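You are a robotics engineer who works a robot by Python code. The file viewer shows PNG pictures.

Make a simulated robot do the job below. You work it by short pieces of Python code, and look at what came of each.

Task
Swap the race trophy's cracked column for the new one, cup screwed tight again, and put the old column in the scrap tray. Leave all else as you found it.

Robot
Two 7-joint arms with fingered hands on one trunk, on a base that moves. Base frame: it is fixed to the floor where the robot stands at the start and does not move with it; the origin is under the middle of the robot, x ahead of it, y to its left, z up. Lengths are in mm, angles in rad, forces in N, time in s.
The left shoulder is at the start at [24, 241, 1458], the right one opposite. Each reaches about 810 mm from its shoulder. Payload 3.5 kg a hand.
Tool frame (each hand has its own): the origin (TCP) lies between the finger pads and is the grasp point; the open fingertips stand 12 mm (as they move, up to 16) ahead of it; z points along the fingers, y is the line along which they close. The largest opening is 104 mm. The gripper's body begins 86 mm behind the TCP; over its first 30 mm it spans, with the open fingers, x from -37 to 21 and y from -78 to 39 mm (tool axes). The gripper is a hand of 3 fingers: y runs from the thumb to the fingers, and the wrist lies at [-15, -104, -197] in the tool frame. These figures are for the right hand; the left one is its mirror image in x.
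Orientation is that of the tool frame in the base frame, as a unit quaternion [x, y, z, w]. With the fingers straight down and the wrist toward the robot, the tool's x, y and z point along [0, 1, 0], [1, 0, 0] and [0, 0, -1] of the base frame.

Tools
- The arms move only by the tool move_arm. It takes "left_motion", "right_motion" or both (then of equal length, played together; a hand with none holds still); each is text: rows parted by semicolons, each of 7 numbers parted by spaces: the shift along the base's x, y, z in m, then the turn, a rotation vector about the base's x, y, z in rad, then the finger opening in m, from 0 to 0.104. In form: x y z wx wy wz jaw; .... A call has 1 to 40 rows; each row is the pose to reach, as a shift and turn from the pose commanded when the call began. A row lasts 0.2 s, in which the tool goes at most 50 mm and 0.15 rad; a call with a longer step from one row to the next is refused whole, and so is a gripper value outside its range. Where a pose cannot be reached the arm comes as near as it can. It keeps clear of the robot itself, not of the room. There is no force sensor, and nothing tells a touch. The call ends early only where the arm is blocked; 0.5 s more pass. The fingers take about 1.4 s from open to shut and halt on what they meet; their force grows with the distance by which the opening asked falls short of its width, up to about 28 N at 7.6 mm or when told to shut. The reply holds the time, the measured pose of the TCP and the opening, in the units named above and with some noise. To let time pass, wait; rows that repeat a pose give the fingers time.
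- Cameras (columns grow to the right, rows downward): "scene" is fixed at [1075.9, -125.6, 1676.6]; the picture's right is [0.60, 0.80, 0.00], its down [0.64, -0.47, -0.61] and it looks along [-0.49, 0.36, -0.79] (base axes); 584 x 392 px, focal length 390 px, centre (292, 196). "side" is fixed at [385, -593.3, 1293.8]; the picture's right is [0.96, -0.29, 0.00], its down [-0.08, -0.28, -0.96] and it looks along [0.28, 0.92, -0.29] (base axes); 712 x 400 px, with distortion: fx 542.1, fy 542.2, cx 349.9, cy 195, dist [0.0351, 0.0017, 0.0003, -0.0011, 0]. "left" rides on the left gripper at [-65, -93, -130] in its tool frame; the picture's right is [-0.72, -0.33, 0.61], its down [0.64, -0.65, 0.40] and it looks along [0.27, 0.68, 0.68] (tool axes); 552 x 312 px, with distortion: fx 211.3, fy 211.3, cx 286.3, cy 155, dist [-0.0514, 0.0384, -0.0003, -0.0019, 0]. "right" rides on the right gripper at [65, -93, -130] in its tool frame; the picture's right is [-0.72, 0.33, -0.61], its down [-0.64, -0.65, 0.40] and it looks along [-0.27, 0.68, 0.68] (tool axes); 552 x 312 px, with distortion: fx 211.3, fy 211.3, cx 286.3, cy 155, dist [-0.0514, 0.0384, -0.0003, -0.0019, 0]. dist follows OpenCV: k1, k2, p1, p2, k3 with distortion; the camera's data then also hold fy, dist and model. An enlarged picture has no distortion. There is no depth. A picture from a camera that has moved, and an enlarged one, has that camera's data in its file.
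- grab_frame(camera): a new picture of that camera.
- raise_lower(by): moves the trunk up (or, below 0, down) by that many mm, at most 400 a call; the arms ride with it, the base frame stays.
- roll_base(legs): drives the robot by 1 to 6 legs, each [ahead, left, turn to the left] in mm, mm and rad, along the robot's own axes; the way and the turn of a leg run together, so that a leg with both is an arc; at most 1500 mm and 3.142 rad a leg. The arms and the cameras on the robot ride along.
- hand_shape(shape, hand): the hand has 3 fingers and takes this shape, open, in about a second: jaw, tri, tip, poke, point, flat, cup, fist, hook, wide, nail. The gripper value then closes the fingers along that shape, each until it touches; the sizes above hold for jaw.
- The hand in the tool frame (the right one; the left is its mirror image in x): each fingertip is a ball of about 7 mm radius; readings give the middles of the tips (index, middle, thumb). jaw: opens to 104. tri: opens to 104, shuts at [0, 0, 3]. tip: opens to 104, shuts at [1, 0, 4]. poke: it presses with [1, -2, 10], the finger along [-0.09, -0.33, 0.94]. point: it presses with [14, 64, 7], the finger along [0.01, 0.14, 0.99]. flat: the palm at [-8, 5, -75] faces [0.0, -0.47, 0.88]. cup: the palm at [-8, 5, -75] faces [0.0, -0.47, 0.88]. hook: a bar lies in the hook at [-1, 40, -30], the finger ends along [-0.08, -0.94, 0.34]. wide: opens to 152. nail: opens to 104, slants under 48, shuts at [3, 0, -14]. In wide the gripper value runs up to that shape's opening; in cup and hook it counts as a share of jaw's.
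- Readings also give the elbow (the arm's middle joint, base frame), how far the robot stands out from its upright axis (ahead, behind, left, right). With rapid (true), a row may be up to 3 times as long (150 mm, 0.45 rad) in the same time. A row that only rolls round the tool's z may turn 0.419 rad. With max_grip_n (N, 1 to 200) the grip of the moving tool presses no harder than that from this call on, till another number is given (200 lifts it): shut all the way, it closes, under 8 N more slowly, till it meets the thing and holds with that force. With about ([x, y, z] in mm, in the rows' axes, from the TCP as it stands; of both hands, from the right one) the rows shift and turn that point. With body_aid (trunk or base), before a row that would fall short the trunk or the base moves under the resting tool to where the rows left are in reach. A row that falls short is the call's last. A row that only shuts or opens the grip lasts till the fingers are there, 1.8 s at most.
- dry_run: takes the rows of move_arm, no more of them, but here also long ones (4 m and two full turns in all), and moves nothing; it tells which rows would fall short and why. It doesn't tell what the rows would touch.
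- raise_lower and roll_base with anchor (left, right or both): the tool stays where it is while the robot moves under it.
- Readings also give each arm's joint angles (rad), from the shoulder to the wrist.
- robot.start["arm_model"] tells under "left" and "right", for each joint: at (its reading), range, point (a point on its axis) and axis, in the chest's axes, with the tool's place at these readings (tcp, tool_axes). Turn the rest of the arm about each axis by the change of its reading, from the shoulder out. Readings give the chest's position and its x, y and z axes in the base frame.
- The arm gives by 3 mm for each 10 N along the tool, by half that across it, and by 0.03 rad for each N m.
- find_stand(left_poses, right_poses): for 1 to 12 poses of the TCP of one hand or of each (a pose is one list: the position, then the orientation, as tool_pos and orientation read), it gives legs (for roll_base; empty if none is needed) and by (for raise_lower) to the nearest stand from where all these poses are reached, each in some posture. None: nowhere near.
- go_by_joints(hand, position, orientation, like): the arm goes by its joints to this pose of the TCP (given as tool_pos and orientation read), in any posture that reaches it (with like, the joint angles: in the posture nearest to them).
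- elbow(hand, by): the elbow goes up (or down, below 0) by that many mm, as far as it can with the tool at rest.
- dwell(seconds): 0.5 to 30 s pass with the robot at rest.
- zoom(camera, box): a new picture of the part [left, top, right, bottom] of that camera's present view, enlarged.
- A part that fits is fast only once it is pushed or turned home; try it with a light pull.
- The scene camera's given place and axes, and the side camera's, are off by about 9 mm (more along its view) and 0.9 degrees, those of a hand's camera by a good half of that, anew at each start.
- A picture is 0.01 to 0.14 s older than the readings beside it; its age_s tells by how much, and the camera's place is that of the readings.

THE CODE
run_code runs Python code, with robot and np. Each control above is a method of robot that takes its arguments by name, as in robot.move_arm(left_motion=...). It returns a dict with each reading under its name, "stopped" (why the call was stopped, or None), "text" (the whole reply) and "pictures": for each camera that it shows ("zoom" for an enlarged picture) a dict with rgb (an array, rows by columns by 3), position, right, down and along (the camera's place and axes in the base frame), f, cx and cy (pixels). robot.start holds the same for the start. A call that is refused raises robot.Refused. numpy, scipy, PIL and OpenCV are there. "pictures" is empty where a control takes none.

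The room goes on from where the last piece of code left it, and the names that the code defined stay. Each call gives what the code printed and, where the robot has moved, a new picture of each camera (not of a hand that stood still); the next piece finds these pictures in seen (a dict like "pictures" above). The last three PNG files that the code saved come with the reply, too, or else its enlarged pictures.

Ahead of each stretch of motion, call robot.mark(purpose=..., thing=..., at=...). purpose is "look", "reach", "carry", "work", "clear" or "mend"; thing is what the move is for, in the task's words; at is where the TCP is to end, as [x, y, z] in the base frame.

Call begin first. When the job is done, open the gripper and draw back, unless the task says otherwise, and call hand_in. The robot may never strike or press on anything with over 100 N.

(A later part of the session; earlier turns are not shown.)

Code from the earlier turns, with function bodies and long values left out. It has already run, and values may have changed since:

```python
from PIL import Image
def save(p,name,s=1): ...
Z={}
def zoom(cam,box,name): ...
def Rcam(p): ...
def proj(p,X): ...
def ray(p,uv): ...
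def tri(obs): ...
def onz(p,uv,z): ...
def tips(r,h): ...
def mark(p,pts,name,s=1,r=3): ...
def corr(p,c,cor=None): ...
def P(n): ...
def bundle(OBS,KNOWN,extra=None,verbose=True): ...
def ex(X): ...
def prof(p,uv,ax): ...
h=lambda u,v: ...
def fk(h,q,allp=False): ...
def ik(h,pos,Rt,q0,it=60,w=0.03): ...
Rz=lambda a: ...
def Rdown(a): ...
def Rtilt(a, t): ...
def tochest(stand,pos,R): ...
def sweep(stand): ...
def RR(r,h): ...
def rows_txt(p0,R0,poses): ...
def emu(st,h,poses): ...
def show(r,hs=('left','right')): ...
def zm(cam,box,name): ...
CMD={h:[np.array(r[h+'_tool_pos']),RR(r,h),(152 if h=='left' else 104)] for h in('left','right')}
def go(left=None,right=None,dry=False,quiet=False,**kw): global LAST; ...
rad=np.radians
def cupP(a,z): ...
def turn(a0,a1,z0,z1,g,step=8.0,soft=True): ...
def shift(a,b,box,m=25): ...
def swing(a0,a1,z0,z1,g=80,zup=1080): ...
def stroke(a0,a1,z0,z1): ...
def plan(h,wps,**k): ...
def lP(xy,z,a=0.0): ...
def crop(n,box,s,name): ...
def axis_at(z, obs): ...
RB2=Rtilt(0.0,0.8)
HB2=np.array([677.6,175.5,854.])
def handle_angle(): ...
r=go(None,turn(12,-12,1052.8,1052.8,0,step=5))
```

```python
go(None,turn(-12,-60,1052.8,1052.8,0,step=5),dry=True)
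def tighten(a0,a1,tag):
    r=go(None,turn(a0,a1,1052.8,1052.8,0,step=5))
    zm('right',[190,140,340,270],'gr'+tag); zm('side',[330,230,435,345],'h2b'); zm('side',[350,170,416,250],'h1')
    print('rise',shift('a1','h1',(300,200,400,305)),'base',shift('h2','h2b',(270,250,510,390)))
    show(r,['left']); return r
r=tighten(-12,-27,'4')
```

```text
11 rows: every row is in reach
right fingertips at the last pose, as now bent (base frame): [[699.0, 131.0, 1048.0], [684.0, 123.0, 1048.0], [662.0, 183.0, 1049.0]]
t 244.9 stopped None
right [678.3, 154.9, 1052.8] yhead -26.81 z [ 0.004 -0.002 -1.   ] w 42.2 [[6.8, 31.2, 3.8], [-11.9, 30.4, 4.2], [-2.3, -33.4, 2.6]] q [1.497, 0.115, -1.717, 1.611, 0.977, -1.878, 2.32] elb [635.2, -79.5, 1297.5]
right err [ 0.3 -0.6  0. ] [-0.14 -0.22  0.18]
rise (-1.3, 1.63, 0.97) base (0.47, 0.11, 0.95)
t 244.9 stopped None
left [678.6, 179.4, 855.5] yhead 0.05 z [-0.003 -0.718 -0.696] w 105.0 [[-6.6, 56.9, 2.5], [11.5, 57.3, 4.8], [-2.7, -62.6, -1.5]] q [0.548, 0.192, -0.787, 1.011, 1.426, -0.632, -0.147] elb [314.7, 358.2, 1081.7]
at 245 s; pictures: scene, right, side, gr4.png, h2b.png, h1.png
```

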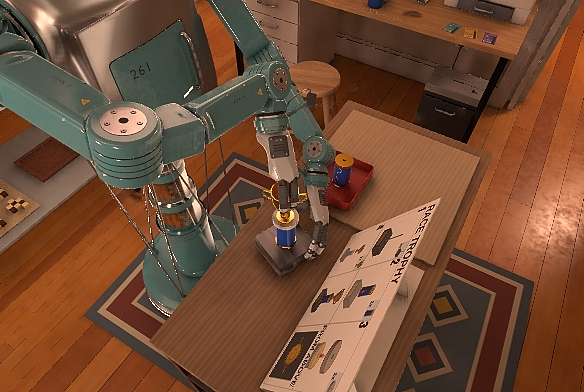

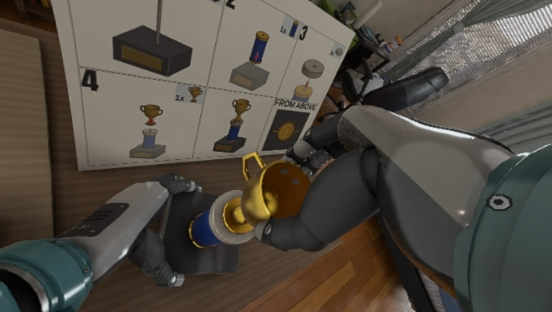

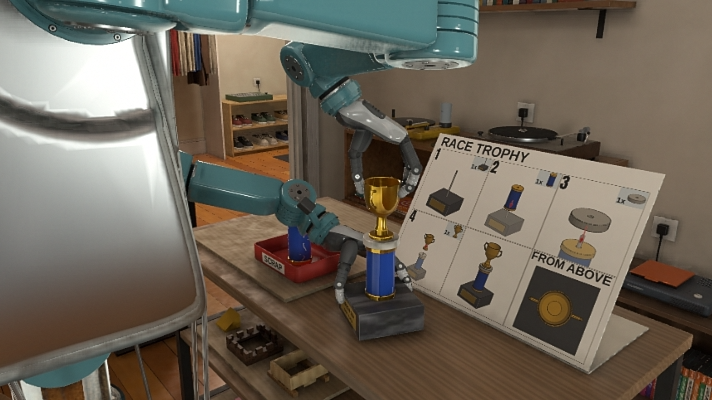

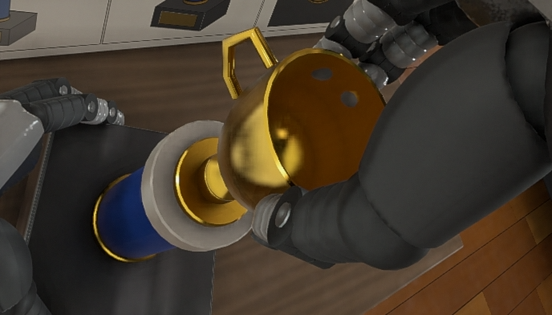

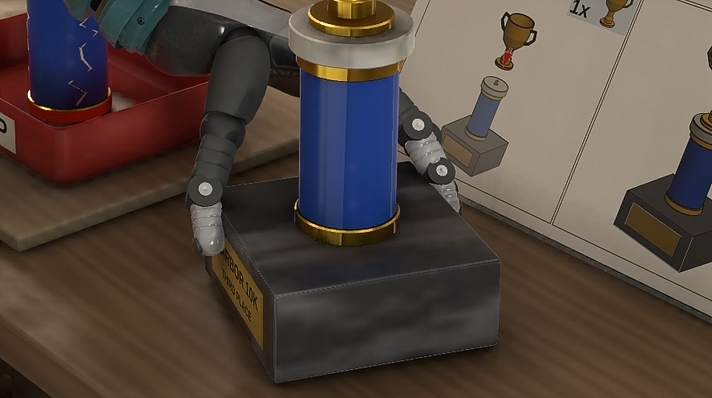

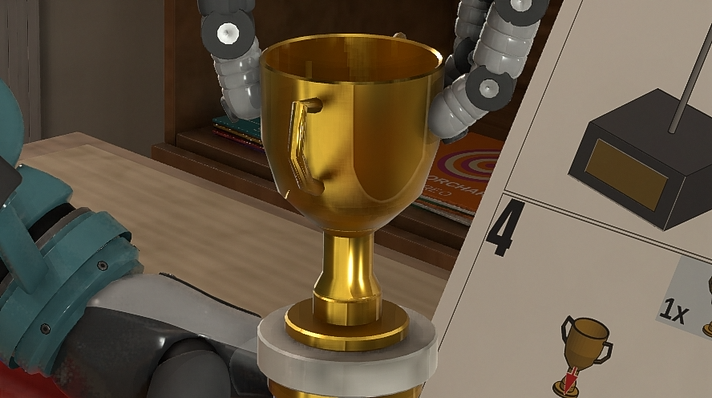

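```python
zm('left',[305,10,410,70],'gap1e')
r=tighten(-27,-57,'5')
zm('left',[305,10,410,70],'gap1f')
for g in('gap1b','gap1c','gap1d','gap1e','gap1f'): print(g,'foot',shift('gap1',g,(60,60,500,200),m=20),'disc',shift('gap1',g,(40,225,400,290),m=20))
```

```text
t 246.7 stopped None
right [679.6, 154.6, 1053.9] yhead -56.54 z [ 0.004 -0.001 -1.   ] w 42.4 [[7.3, 29.9, 3.5], [-10.9, 31.6, 4.1], [-1.3, -32.8, 3.3]] q [1.552, -0.035, -1.796, 1.297, 1.29, -1.927, 2.684] elb [620.7, -38.1, 1309.4]
right err [ 0.8 -0.4  1.1] [-0.04 -0.25  0.46]
rise (-1.34, 1.84, 0.97) base (0.43, 0.12, 0.95)
t 246.7 stopped None
left [678.6, 179.4, 855.5] yhead 0.05 z [-0.003 -0.718 -0.696] w 104.7 [[-6.6, 56.9, 2.5], [11.5, 57.3, 4.8], [-2.7, -62.6, -1.5]] q [0.55, 0.185, -0.782, 0.988, 1.44, -0.63, -0.171] elb [318.2, 356.3, 1084.7]
gap1b foot (-2.79, 6.1, 0.95) disc (-1.13, 2.05, 0.99)
gap1c foot (-1.3, 8.46, 0.95) disc (2.37, 3.95, 0.99)
gap1d foot (-3.4, 9.26, 0.95) disc (-1.66, 3.93, 0.99)
gap1e foot (-2.33, 10.61, 0.94) disc (-1.91, 5.0, 0.98)
gap1f foot (-3.76, 11.95, 0.92) disc (-2.53, 5.9, 0.98)
at 247 s; pictures: scene, right, side, h2b.png, h1.png, gap1f.png
```

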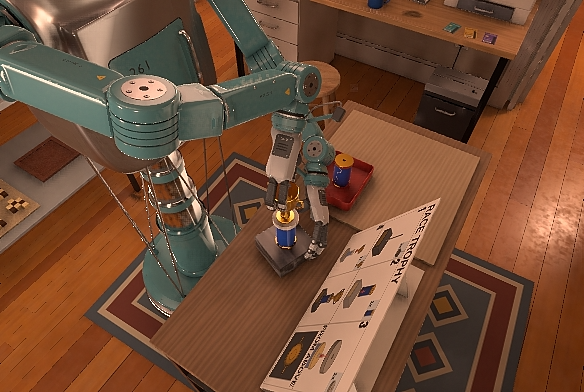

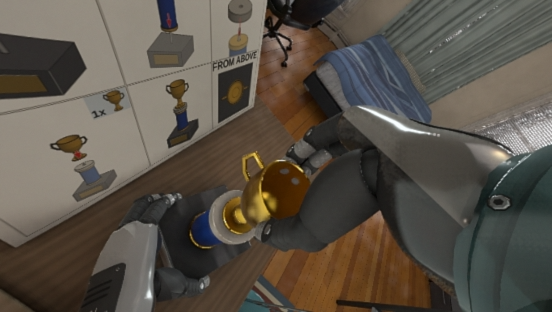

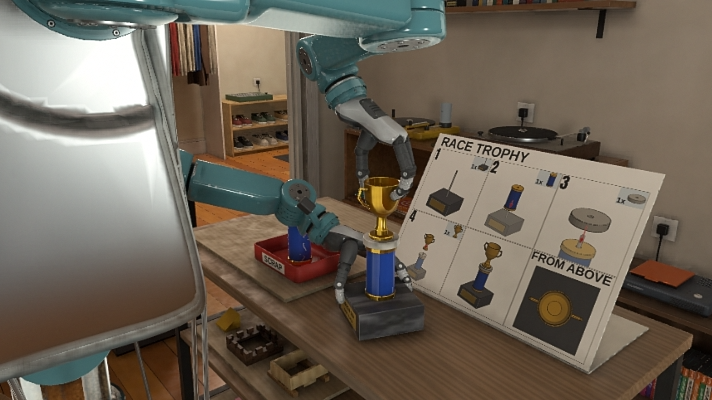

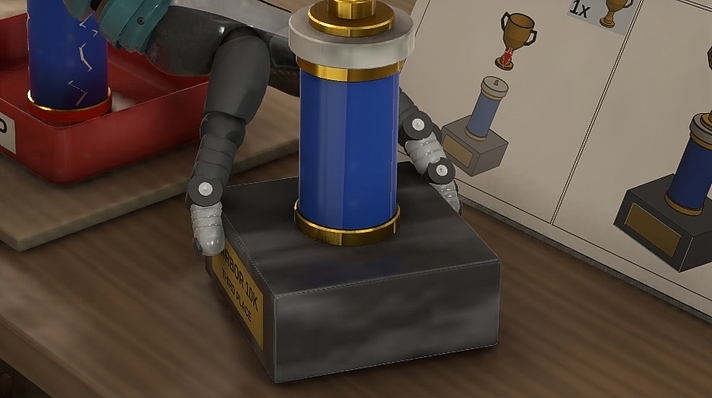

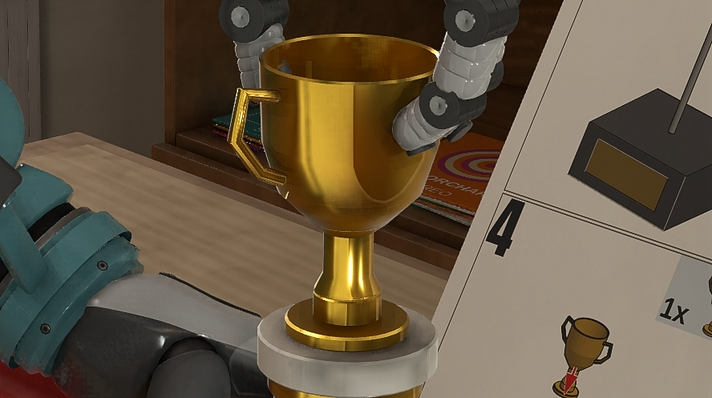

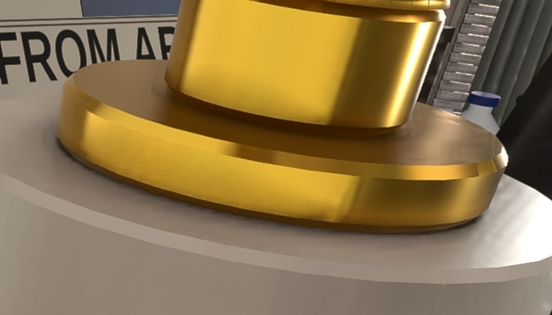

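```python
for g in('gap1b','gap1d','gap1f'): print(g,'background',shift('gap1',g,(8,25,60,80),m=7))
def vprof(n,u0,u1,v0,v1):
    A=np.asarray(Z[n]['rgb']).astype(float)[v0:v1,u0:u1].mean(1); return A
import matplotlib
matplotlib.use('Agg'); import matplotlib.pyplot as plt
for nm,box in(('foot',(305,12,395,40)),('disc',(285,30,420,72)),('topcap',(296,62,410,88)),('lowcap',(292,200,408,250)),('base',(270,250,510,385))):
    print(nm,'cup off',shift('a2','h2',box,m=10),'now',shift('a2','h2b',box,m=10))
fig,ax=plt.subplots(2,1,figsize=(14,9))
for n in('a2','h2','h2b'):
    ax[0].plot(range(0,100),vprof(n,345,356,0,100).mean(1),label=n)
    ax[1].plot(range(215,300),vprof(n,345,356,215,300).mean(1),label=n)
ax[0].legend(); fig.savefig('prof.png')
```

```text
gap1b background (-0.23, 0.28, 0.99)
gap1d background (-0.3, 0.34, 0.98)
gap1f background (0.11, 0.53, 0.98)
Traceback (most recent call last):
  File "code72", line 5, in <module>
    import matplotlib
ModuleNotFoundError: No module named 'matplotlib'
at 247 s; pictures: none, as the robot has not moved
```

```python
for nm,box in(('foot',(305,12,395,40)),('disc',(285,30,420,72)),('topcap',(296,62,410,88)),('lowcap',(292,200,408,250)),('base',(270,250,510,385))):
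    print(nm,'cup off',shift('a2','h2',box,m=10),'now',shift('a2','h2b',box,m=10))
def edges(n,u0,u1,v0,v1,th=6):
    A=np.asarray(Z[n]['rgb']).astype(float)[:,u0:u1].mean(1); g=np.linalg.norm(np.diff(A,axis=0),axis=1); out=[]
    for v in range(max(v0,2),v1):
        if g[v]>th and g[v]>=g[v-1] and g[v]>g[v+1]:
            w=g[v-1:v+2]; out.append((round(float(v+.5+(w[2]-w[0])/w.sum()),2),int(g[v])))
    return out
for n in('a2','h2','h2b'): print(n,edges(n,343,357,15,95,12),'|',edges(n,343,357,215,300,12))
for n in('a1','h1'): print(n,edges(n,343,355,320,396,10))
A=np.concatenate([np.asarray(Z[n]['rgb'])[280:398,250:450] for n in('a1','h1')],1).astype(np.uint8)
Image.fromarray(A).resize((1600,472),Image.BICUBIC).save('cmp.png')
```

```text
foot cup off (-1.98, 4.87, 0.3) now (-1.23, 1.36, 0.93)
disc cup off (-0.25, 1.02, 0.63) now (-0.77, 0.86, 0.85)
topcap cup off (-0.58, 0.88, 0.9) now (-1.08, 0.91, 0.87)
lowcap cup off (-0.76, 1.01, 0.92) now (-1.65, 0.96, 0.86)
base cup off (-3.12, 1.73, 0.9) now (-3.24, 1.89, 0.9)
a2 [(16.76, 67), (25.33, 130), (27.29, 93), (34.84, 73), (42.74, 64), (66.66, 51), (79.66, 79), (81.13, 60)] | [(229.24, 172), (231.74, 139), (245.23, 36), (281.15, 16)]
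h2 [(17.61, 29), (19.38, 25), (22.5, 53), (24.06, 33), (40.41, 14), (43.63, 43), (67.7, 33), (69.34, 45), (80.63, 80), (82.2, 54)] | [(228.78, 67), (230.29, 152), (232.82, 108), (244.62, 16), (246.38, 16), (281.57, 13)]
h2b [(18.2, 71), (26.43, 115), (28.71, 50), (35.56, 53), (37.41, 45), (43.55, 75), (67.62, 75), (80.68, 66), (82.21, 59)] | [(228.85, 76), (230.24, 148), (232.73, 122), (244.58, 19), (246.26, 16), (282.16, 14)]
a1 [(323.29, 71), (334.8, 101), (338.52, 78), (348.68, 86), (360.5, 76)]
h1 [(325.48, 77), (337.34, 103), (340.46, 88), (350.65, 66), (352.14, 27), (355.46, 11), (361.71, 56)]
at 247 s; pictures: cmp.png
```

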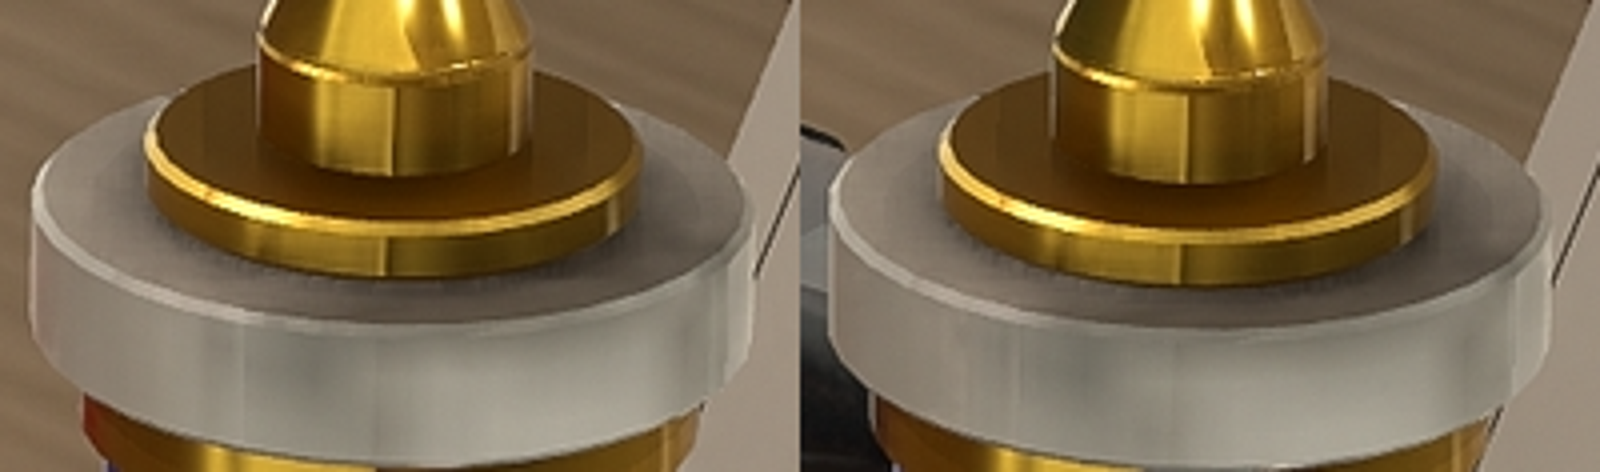

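```python
Z['h1_before']=Z['h1']
r=go(None,swing(-57,110,1052.8,1052.8))
zm('side',[350,170,416,250],'h1'); zm('left',[305,10,410,70],'gap1g')
print('handle',shift('h1_before','h1',(225,85,290,185)),'foot',shift('gap1','gap1g',(60,60,500,200),m=20),'disc',shift('gap1','gap1g',(40,225,400,290),m=20))
```

```text
t 251.0 stopped None
right [675.5, 153.7, 1052.0] yhead 110.15 z [ 0.  0. -1.] w 80.1 [[6.4, 46.4, 4.1], [-11.1, 46.8, 4.5], [-0.1, -47.8, 2.4]] q [1.593, 0.518, -1.822, 1.555, 1.99, -0.773, -0.738] elb [655.9, -198.9, 1320.7]
right err [-0.5  0.8 -0.8] [0.   0.   0.15]
handle (0.4, 0.11, 0.87) foot (-3.5, 12.07, 0.92) disc (0.52, 7.0, 0.98)
at 251 s; pictures: scene, right, side, h1.png, gap1g.png
```

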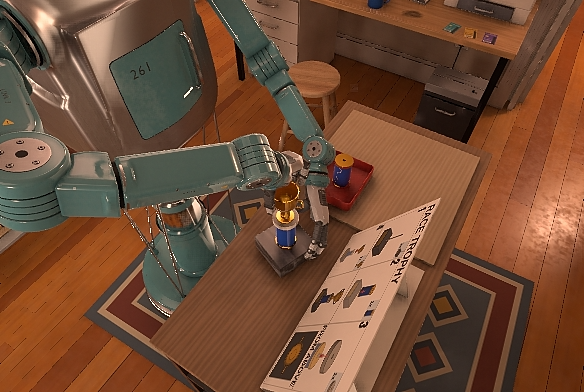

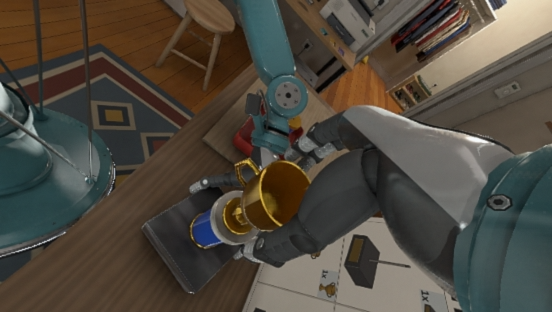

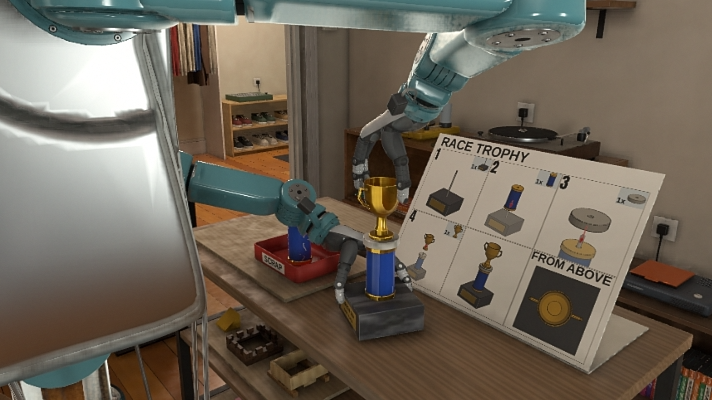

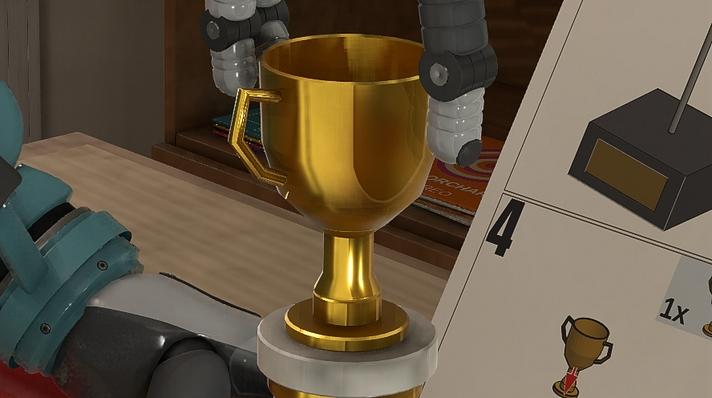

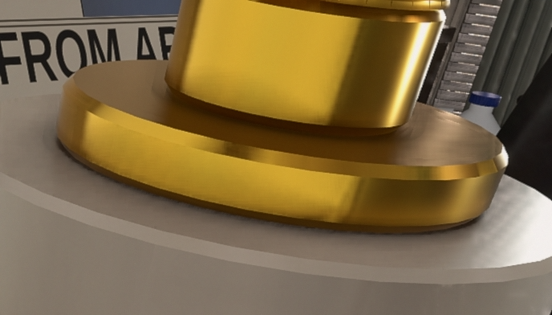

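```python
r=go(None,[(*cupP(110,1052.8),0)])
zm('right',[190,140,340,270],'gr6')
r=tighten(110,65,'7')
zm('left',[305,10,410,70],'gap1g')
print('foot',shift('gap1','gap1g',(60,60,500,200),m=20),'disc',shift('gap1','gap1g',(40,225,400,290),m=20))
A=np.concatenate([np.asarray(Z[n]['rgb'])[10:170,170:400] for n in('gr6','gr7')],1).astype(np.uint8)
Image.fromarray(A).resize((1380,480),Image.BICUBIC).save('cmp.png')
```

```text
t 253.2 stopped None
right [675.7, 153.2, 1051.5] yhead 110.04 z [-0.002 -0.    -1.   ] w 45.0 [[5.8, 31.1, 3.2], [-11.5, 31.0, 4.0], [-0.3, -32.5, 2.6]] q [1.593, 0.52, -1.824, 1.555, 1.988, -0.773, -0.735] elb [655.9, -198.9, 1320.7]
right err [-0.3  0.3 -1.3] [-0.02  0.11  0.04]
t 255.6 stopped None
right [676.6, 155.8, 1053.0] yhead 65.99 z [ 0.003 -0.003 -1.   ] w 42.5 [[7.7, 29.4, 3.4], [-10.4, 31.0, 4.3], [-3.6, -32.2, 3.1]] q [1.752, 0.518, -2.046, 1.887, 1.004, -0.66, 0.923] elb [654.7, -205.1, 1360.8]
right err [0.8 1.6 0.2] [-0.16 -0.2   0.99]
rise (-1.35, 2.03, 0.97) base (0.49, 0.12, 0.95)
t 255.6 stopped None
left [678.6, 179.4, 855.6] yhead 0.09 z [-0.002 -0.719 -0.695] w 104.7 [[-6.6, 56.9, 2.5], [11.5, 57.3, 4.8], [-2.7, -62.6, -1.5]] q [0.55, 0.187, -0.784, 0.993, 1.436, -0.63, -0.166] elb [315.9, 355.8, 1084.5]
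foot (-4.72, 13.91, 0.94) disc (-1.93, 7.91, 0.99)
at 256 s; pictures: scene, right, side, h1.png, gap1g.png, cmp.png
```

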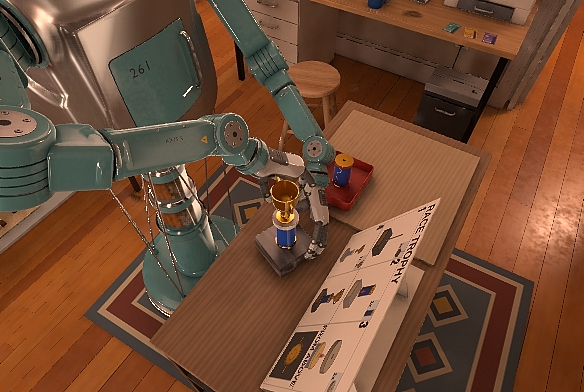

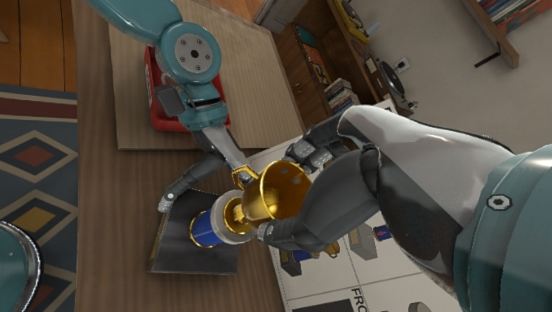

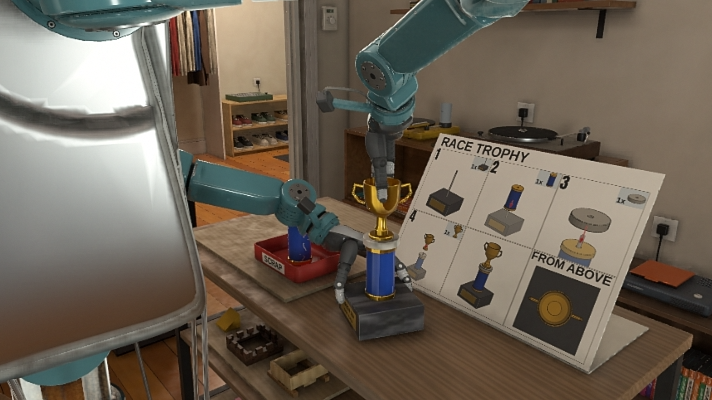

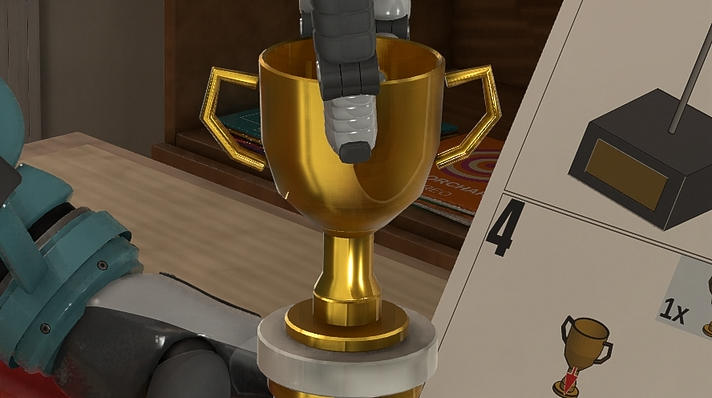

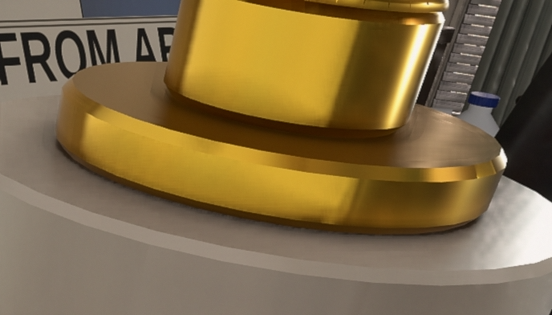

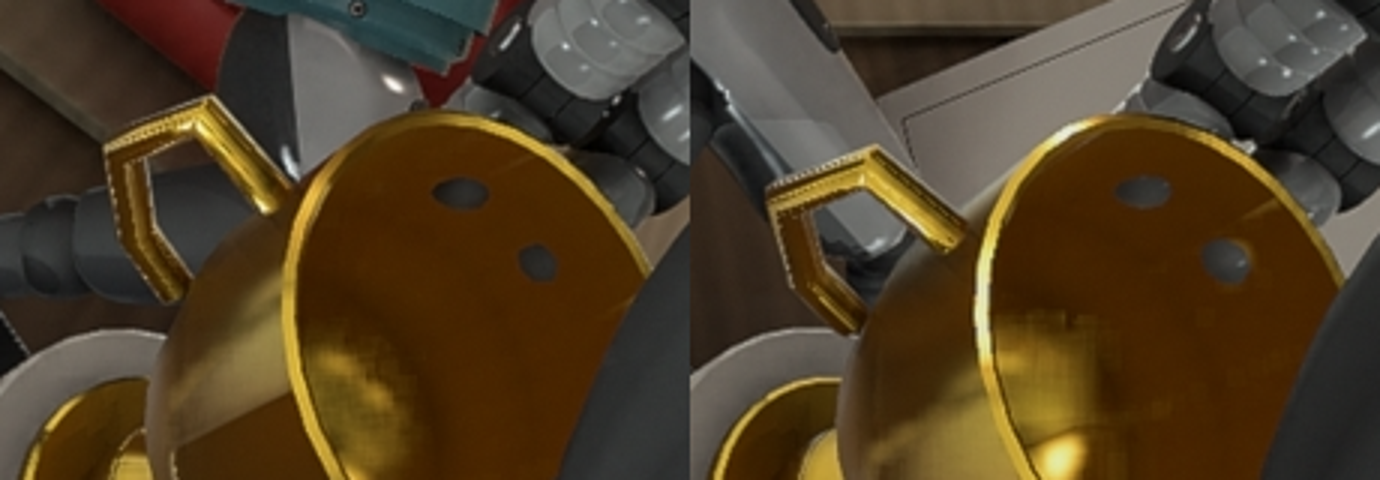

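```python
def handle_h(uv_side,uv_scene=None): pass
zm('scene',[255,175,320,240],'hs0')
r=tighten(65,50,'8')
zm('scene',[255,175,320,240],'hs1'); zm('left',[305,10,410,70],'gap1h')
print('foot',shift('gap1','gap1h',(60,60,500,200),m=20),'disc',shift('gap1','gap1h',(40,225,400,290),m=20))
A=np.concatenate([np.asarray(Z[n]['rgb'])[0:300,150:420] for n in('hs0','hs1')],1).astype(np.uint8)
Image.fromarray(A).resize((1080,600),Image.BICUBIC).save('cmp2.png')
A=np.concatenate([np.asarray(Z[n]['rgb'])[10:170,170:400] for n in('gr7','gr8')],1).astype(np.uint8)
Image.fromarray(A).resize((1380,480),Image.BICUBIC).save('cmp.png')
```

```text
t 256.6 stopped None
right [677.1, 155.6, 1053.1] yhead 51.35 z [ 0.001 -0.003 -1.   ] w 41.9 [[7.7, 29.4, 3.4], [-12.4, 28.7, 2.9], [-3.1, -33.5, 3.0]] q [1.723, 0.492, -1.99, 1.943, 0.855, -0.887, 1.269] elb [655.5, -193.1, 1353.6]
right err [1.1 0.9 0.3] [-0.15 -0.07  1.36]
rise (-4.03, 2.81, 0.98) base (-6.56, 1.31, 0.86)
t 256.6 stopped None
left [678.9, 178.5, 856.7] yhead -0.76 z [-0.016 -0.719 -0.695] w 104.7 [[-8.3, 56.2, 2.2], [10.0, 56.8, 4.8], [-0.8, -63.4, -1.0]] q [0.557, 0.192, -0.789, 1.004, 1.435, -0.646, -0.155] elb [315.9, 357.6, 1082.3]
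foot (-0.13, 20.0, 0.86) disc (-0.51, 17.96, 0.98)
at 257 s; pictures: scene, right, side, gap1h.png, cmp2.png, cmp.png
```

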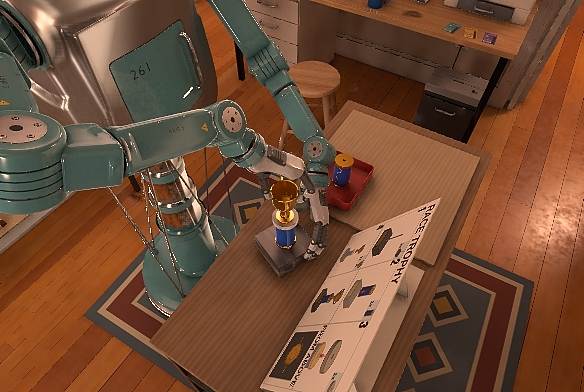

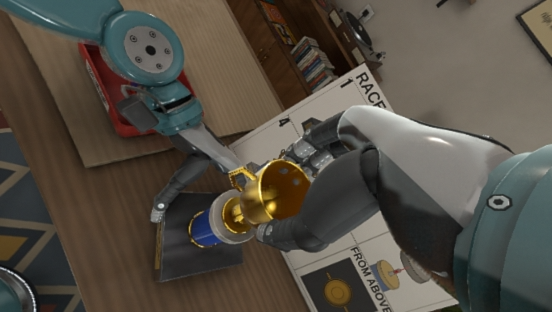

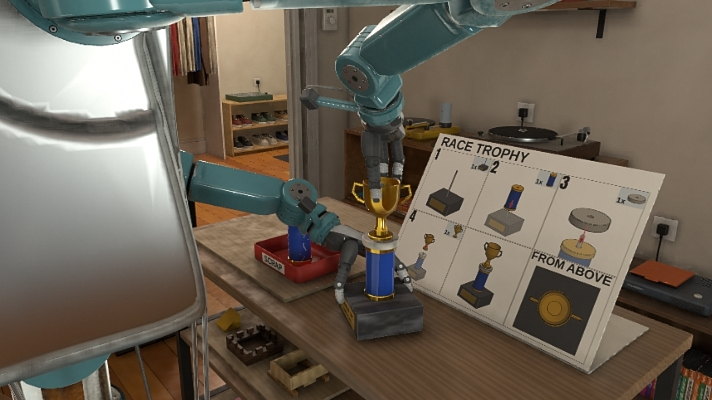

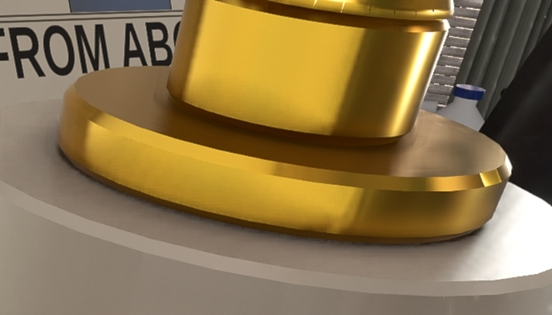

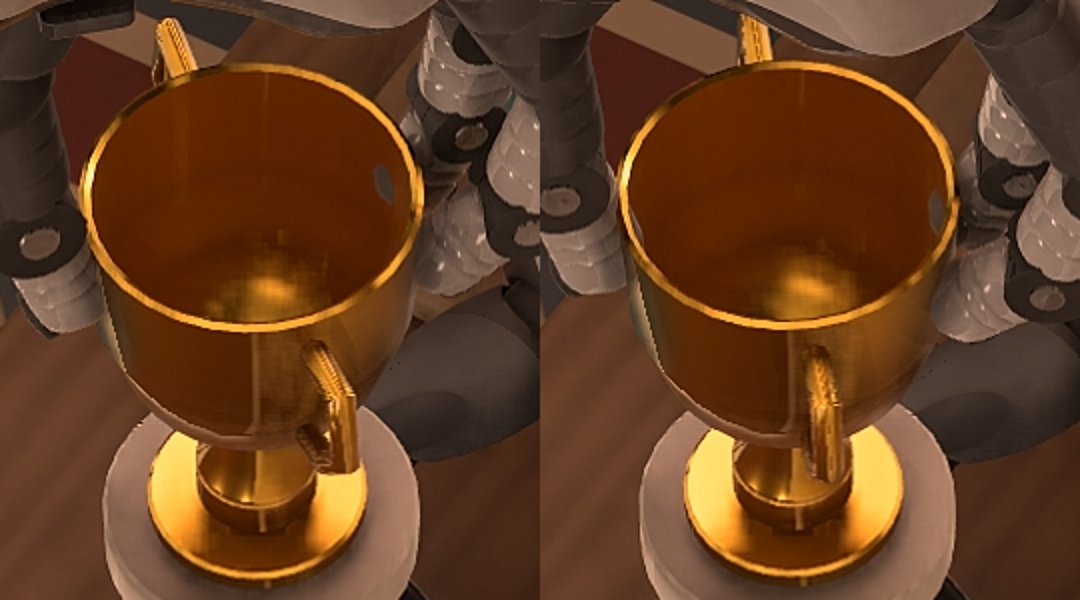

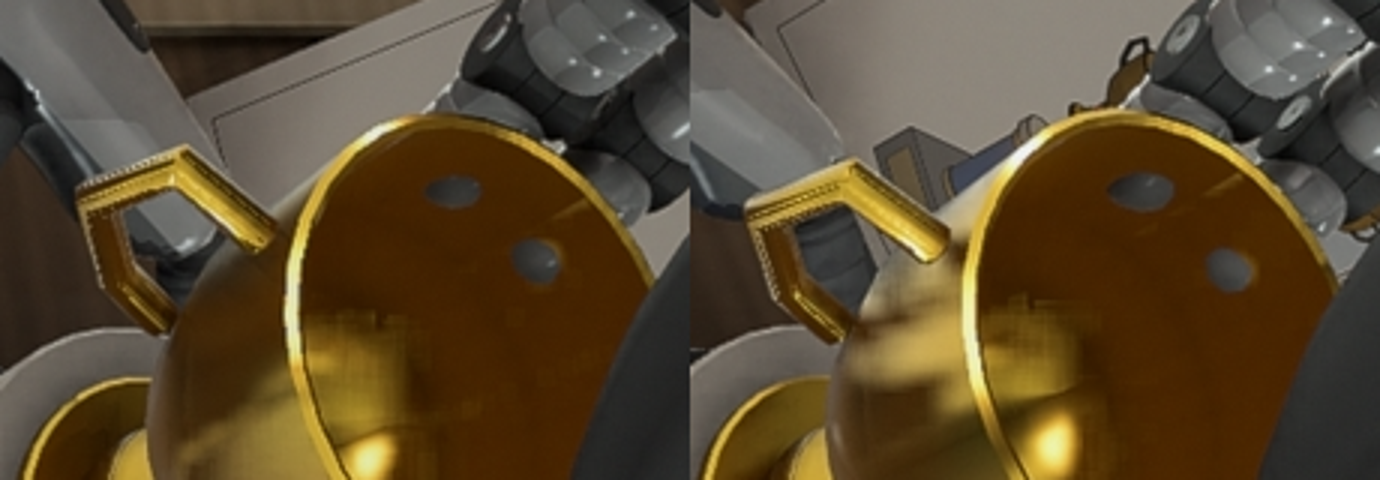

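```python
robot.mark(purpose='clear',thing='race trophy',at=[630,10,1150])
p,R,_=CMD['right']
r=go(None,[(p,R,86)],quiet=True)
Rr=plan('right',[(p+[0,0,40],R,92),(p+[-10,-45,78],Rdown(rad(45)),98),([630,10,1150],Rdown(rad(35)),104)],n=11)
CMD['left'][2]=140
L=[(HB2,RB2,140)]*4+plan('left',[([677,212,892],RB2,140),([668,255,950],Rtilt(0.03,0.7),140),([630,300,1020],Rtilt(0.15,0.45),140)],n=9)
CMD['left'][2]=0
go(L,Rr,dry=True)
r=go(L,Rr)
zm('side',[320,165,450,350],'fin1'); zm('scene',[240,135,385,285],'fin2'); zm('side',[350,215,412,260],'fin3')
```

```text
13 rows: every row is in reach
left fingertips at the last pose, as now bent (base frame): [[686.0, 303.0, 1021.0], [684.0, 317.0, 1011.0], [567.0, 292.0, 1021.0]]
right fingertips at the last pose, as now bent (base frame): [[667.0, 43.0, 1145.0], [677.0, 30.0, 1145.0], [588.0, -19.0, 1146.0]]
t 261.9 stopped None
left [628.5, 302.4, 1021.4] yhead 8.34 z [ 0.065 -0.435 -0.898] w 140.0 [[-6.5, 75.8, -9.4], [12.0, 77.4, -7.7], [0.0, -78.1, -9.2]] q [0.6, 0.681, -0.735, 1.908, 0.846, -1.049, 0.737] elb [254.4, 481.9, 1137.7]
right [630.8, 10.6, 1151.3] yhead 35.23 z [ 0.  0. -1.] w 102.1 [[5.7, 58.4, 3.7], [-11.4, 59.6, 3.5], [-0.2, -59.3, 2.3]] q [2.018, 0.946, -1.96, 2.513, 1.004, -1.216, 1.464] elb [613.5, -328.7, 1404.4]
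left err [-1.5  2.4  1.4] [-0.27 -0.11 -0.25]
right err [0.8 0.6 1.3] [0.   0.   0.23]
at 262 s; pictures: scene, right, left, side, fin1.png, fin2.png, fin3.png
```

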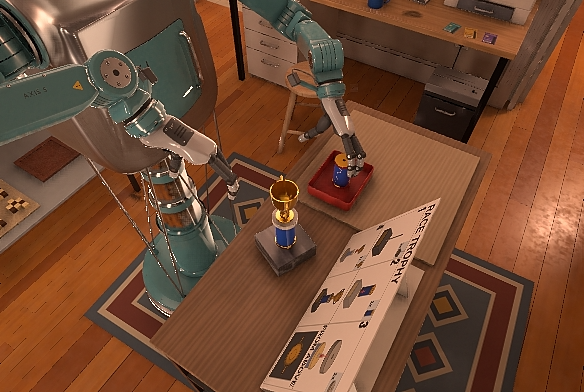

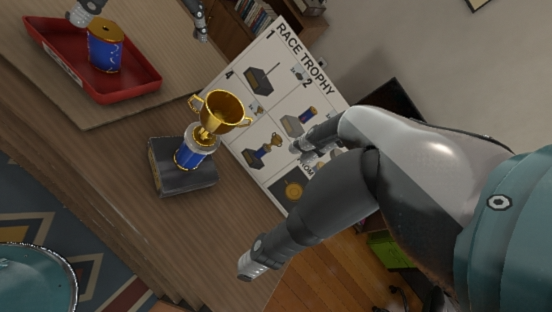

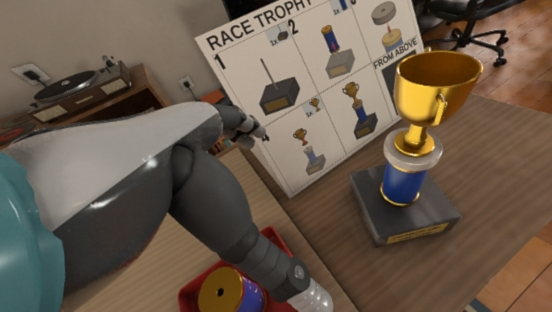

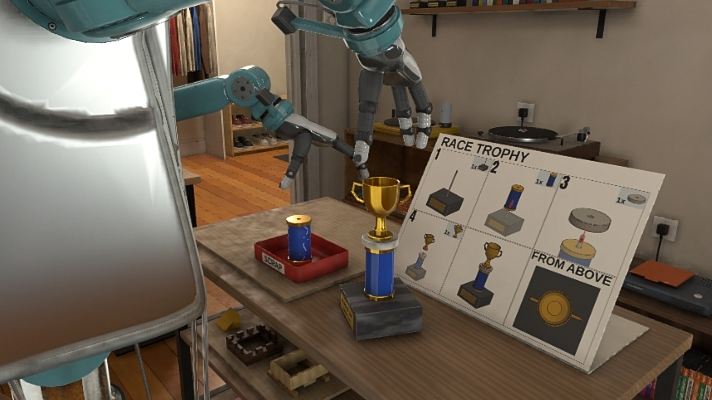

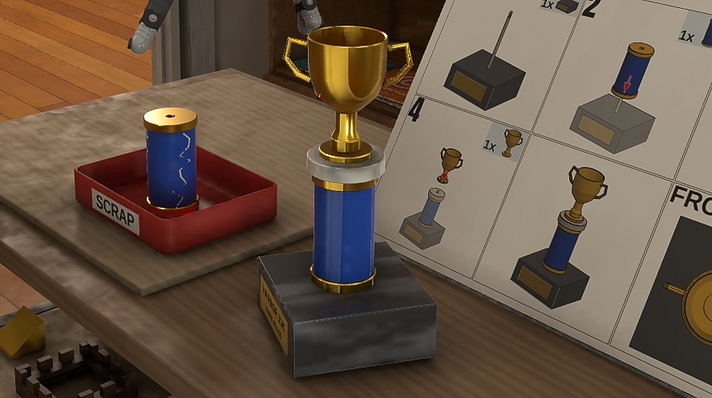

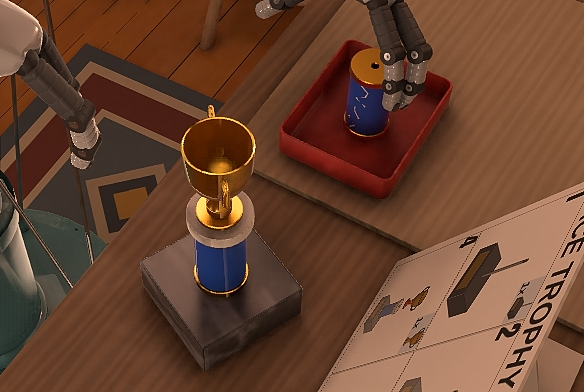

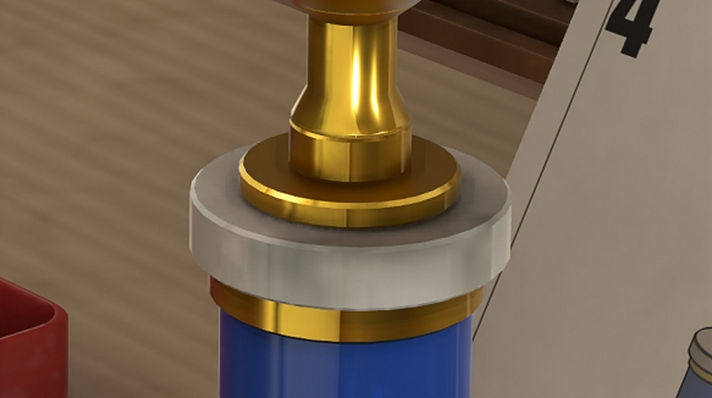

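```python
a=onz(P('fin2'),(141,262),871.6); b=onz(P('fin2'),(204,344),871.6); c=onz(P('fin2'),(302,290),871.6)
print('centre',(a+c)/2,'turn',np.degrees(np.arctan2(*(b-a)[1::-1]))-0.8)
print('handles',np.degrees(np.arctan2(*(onz(P('fin2'),(224,190),1060)-onz(P('fin2'),(211,106),1060))[1::-1])))
```

```text
centre [675.78237118 152.54523824 871.6       ] turn -1.8260077665858476
handles -28.948487662084215
at 262 s; pictures: none, as the robot has not moved
```

Request:
hand_in()

```text
Handed in.
```

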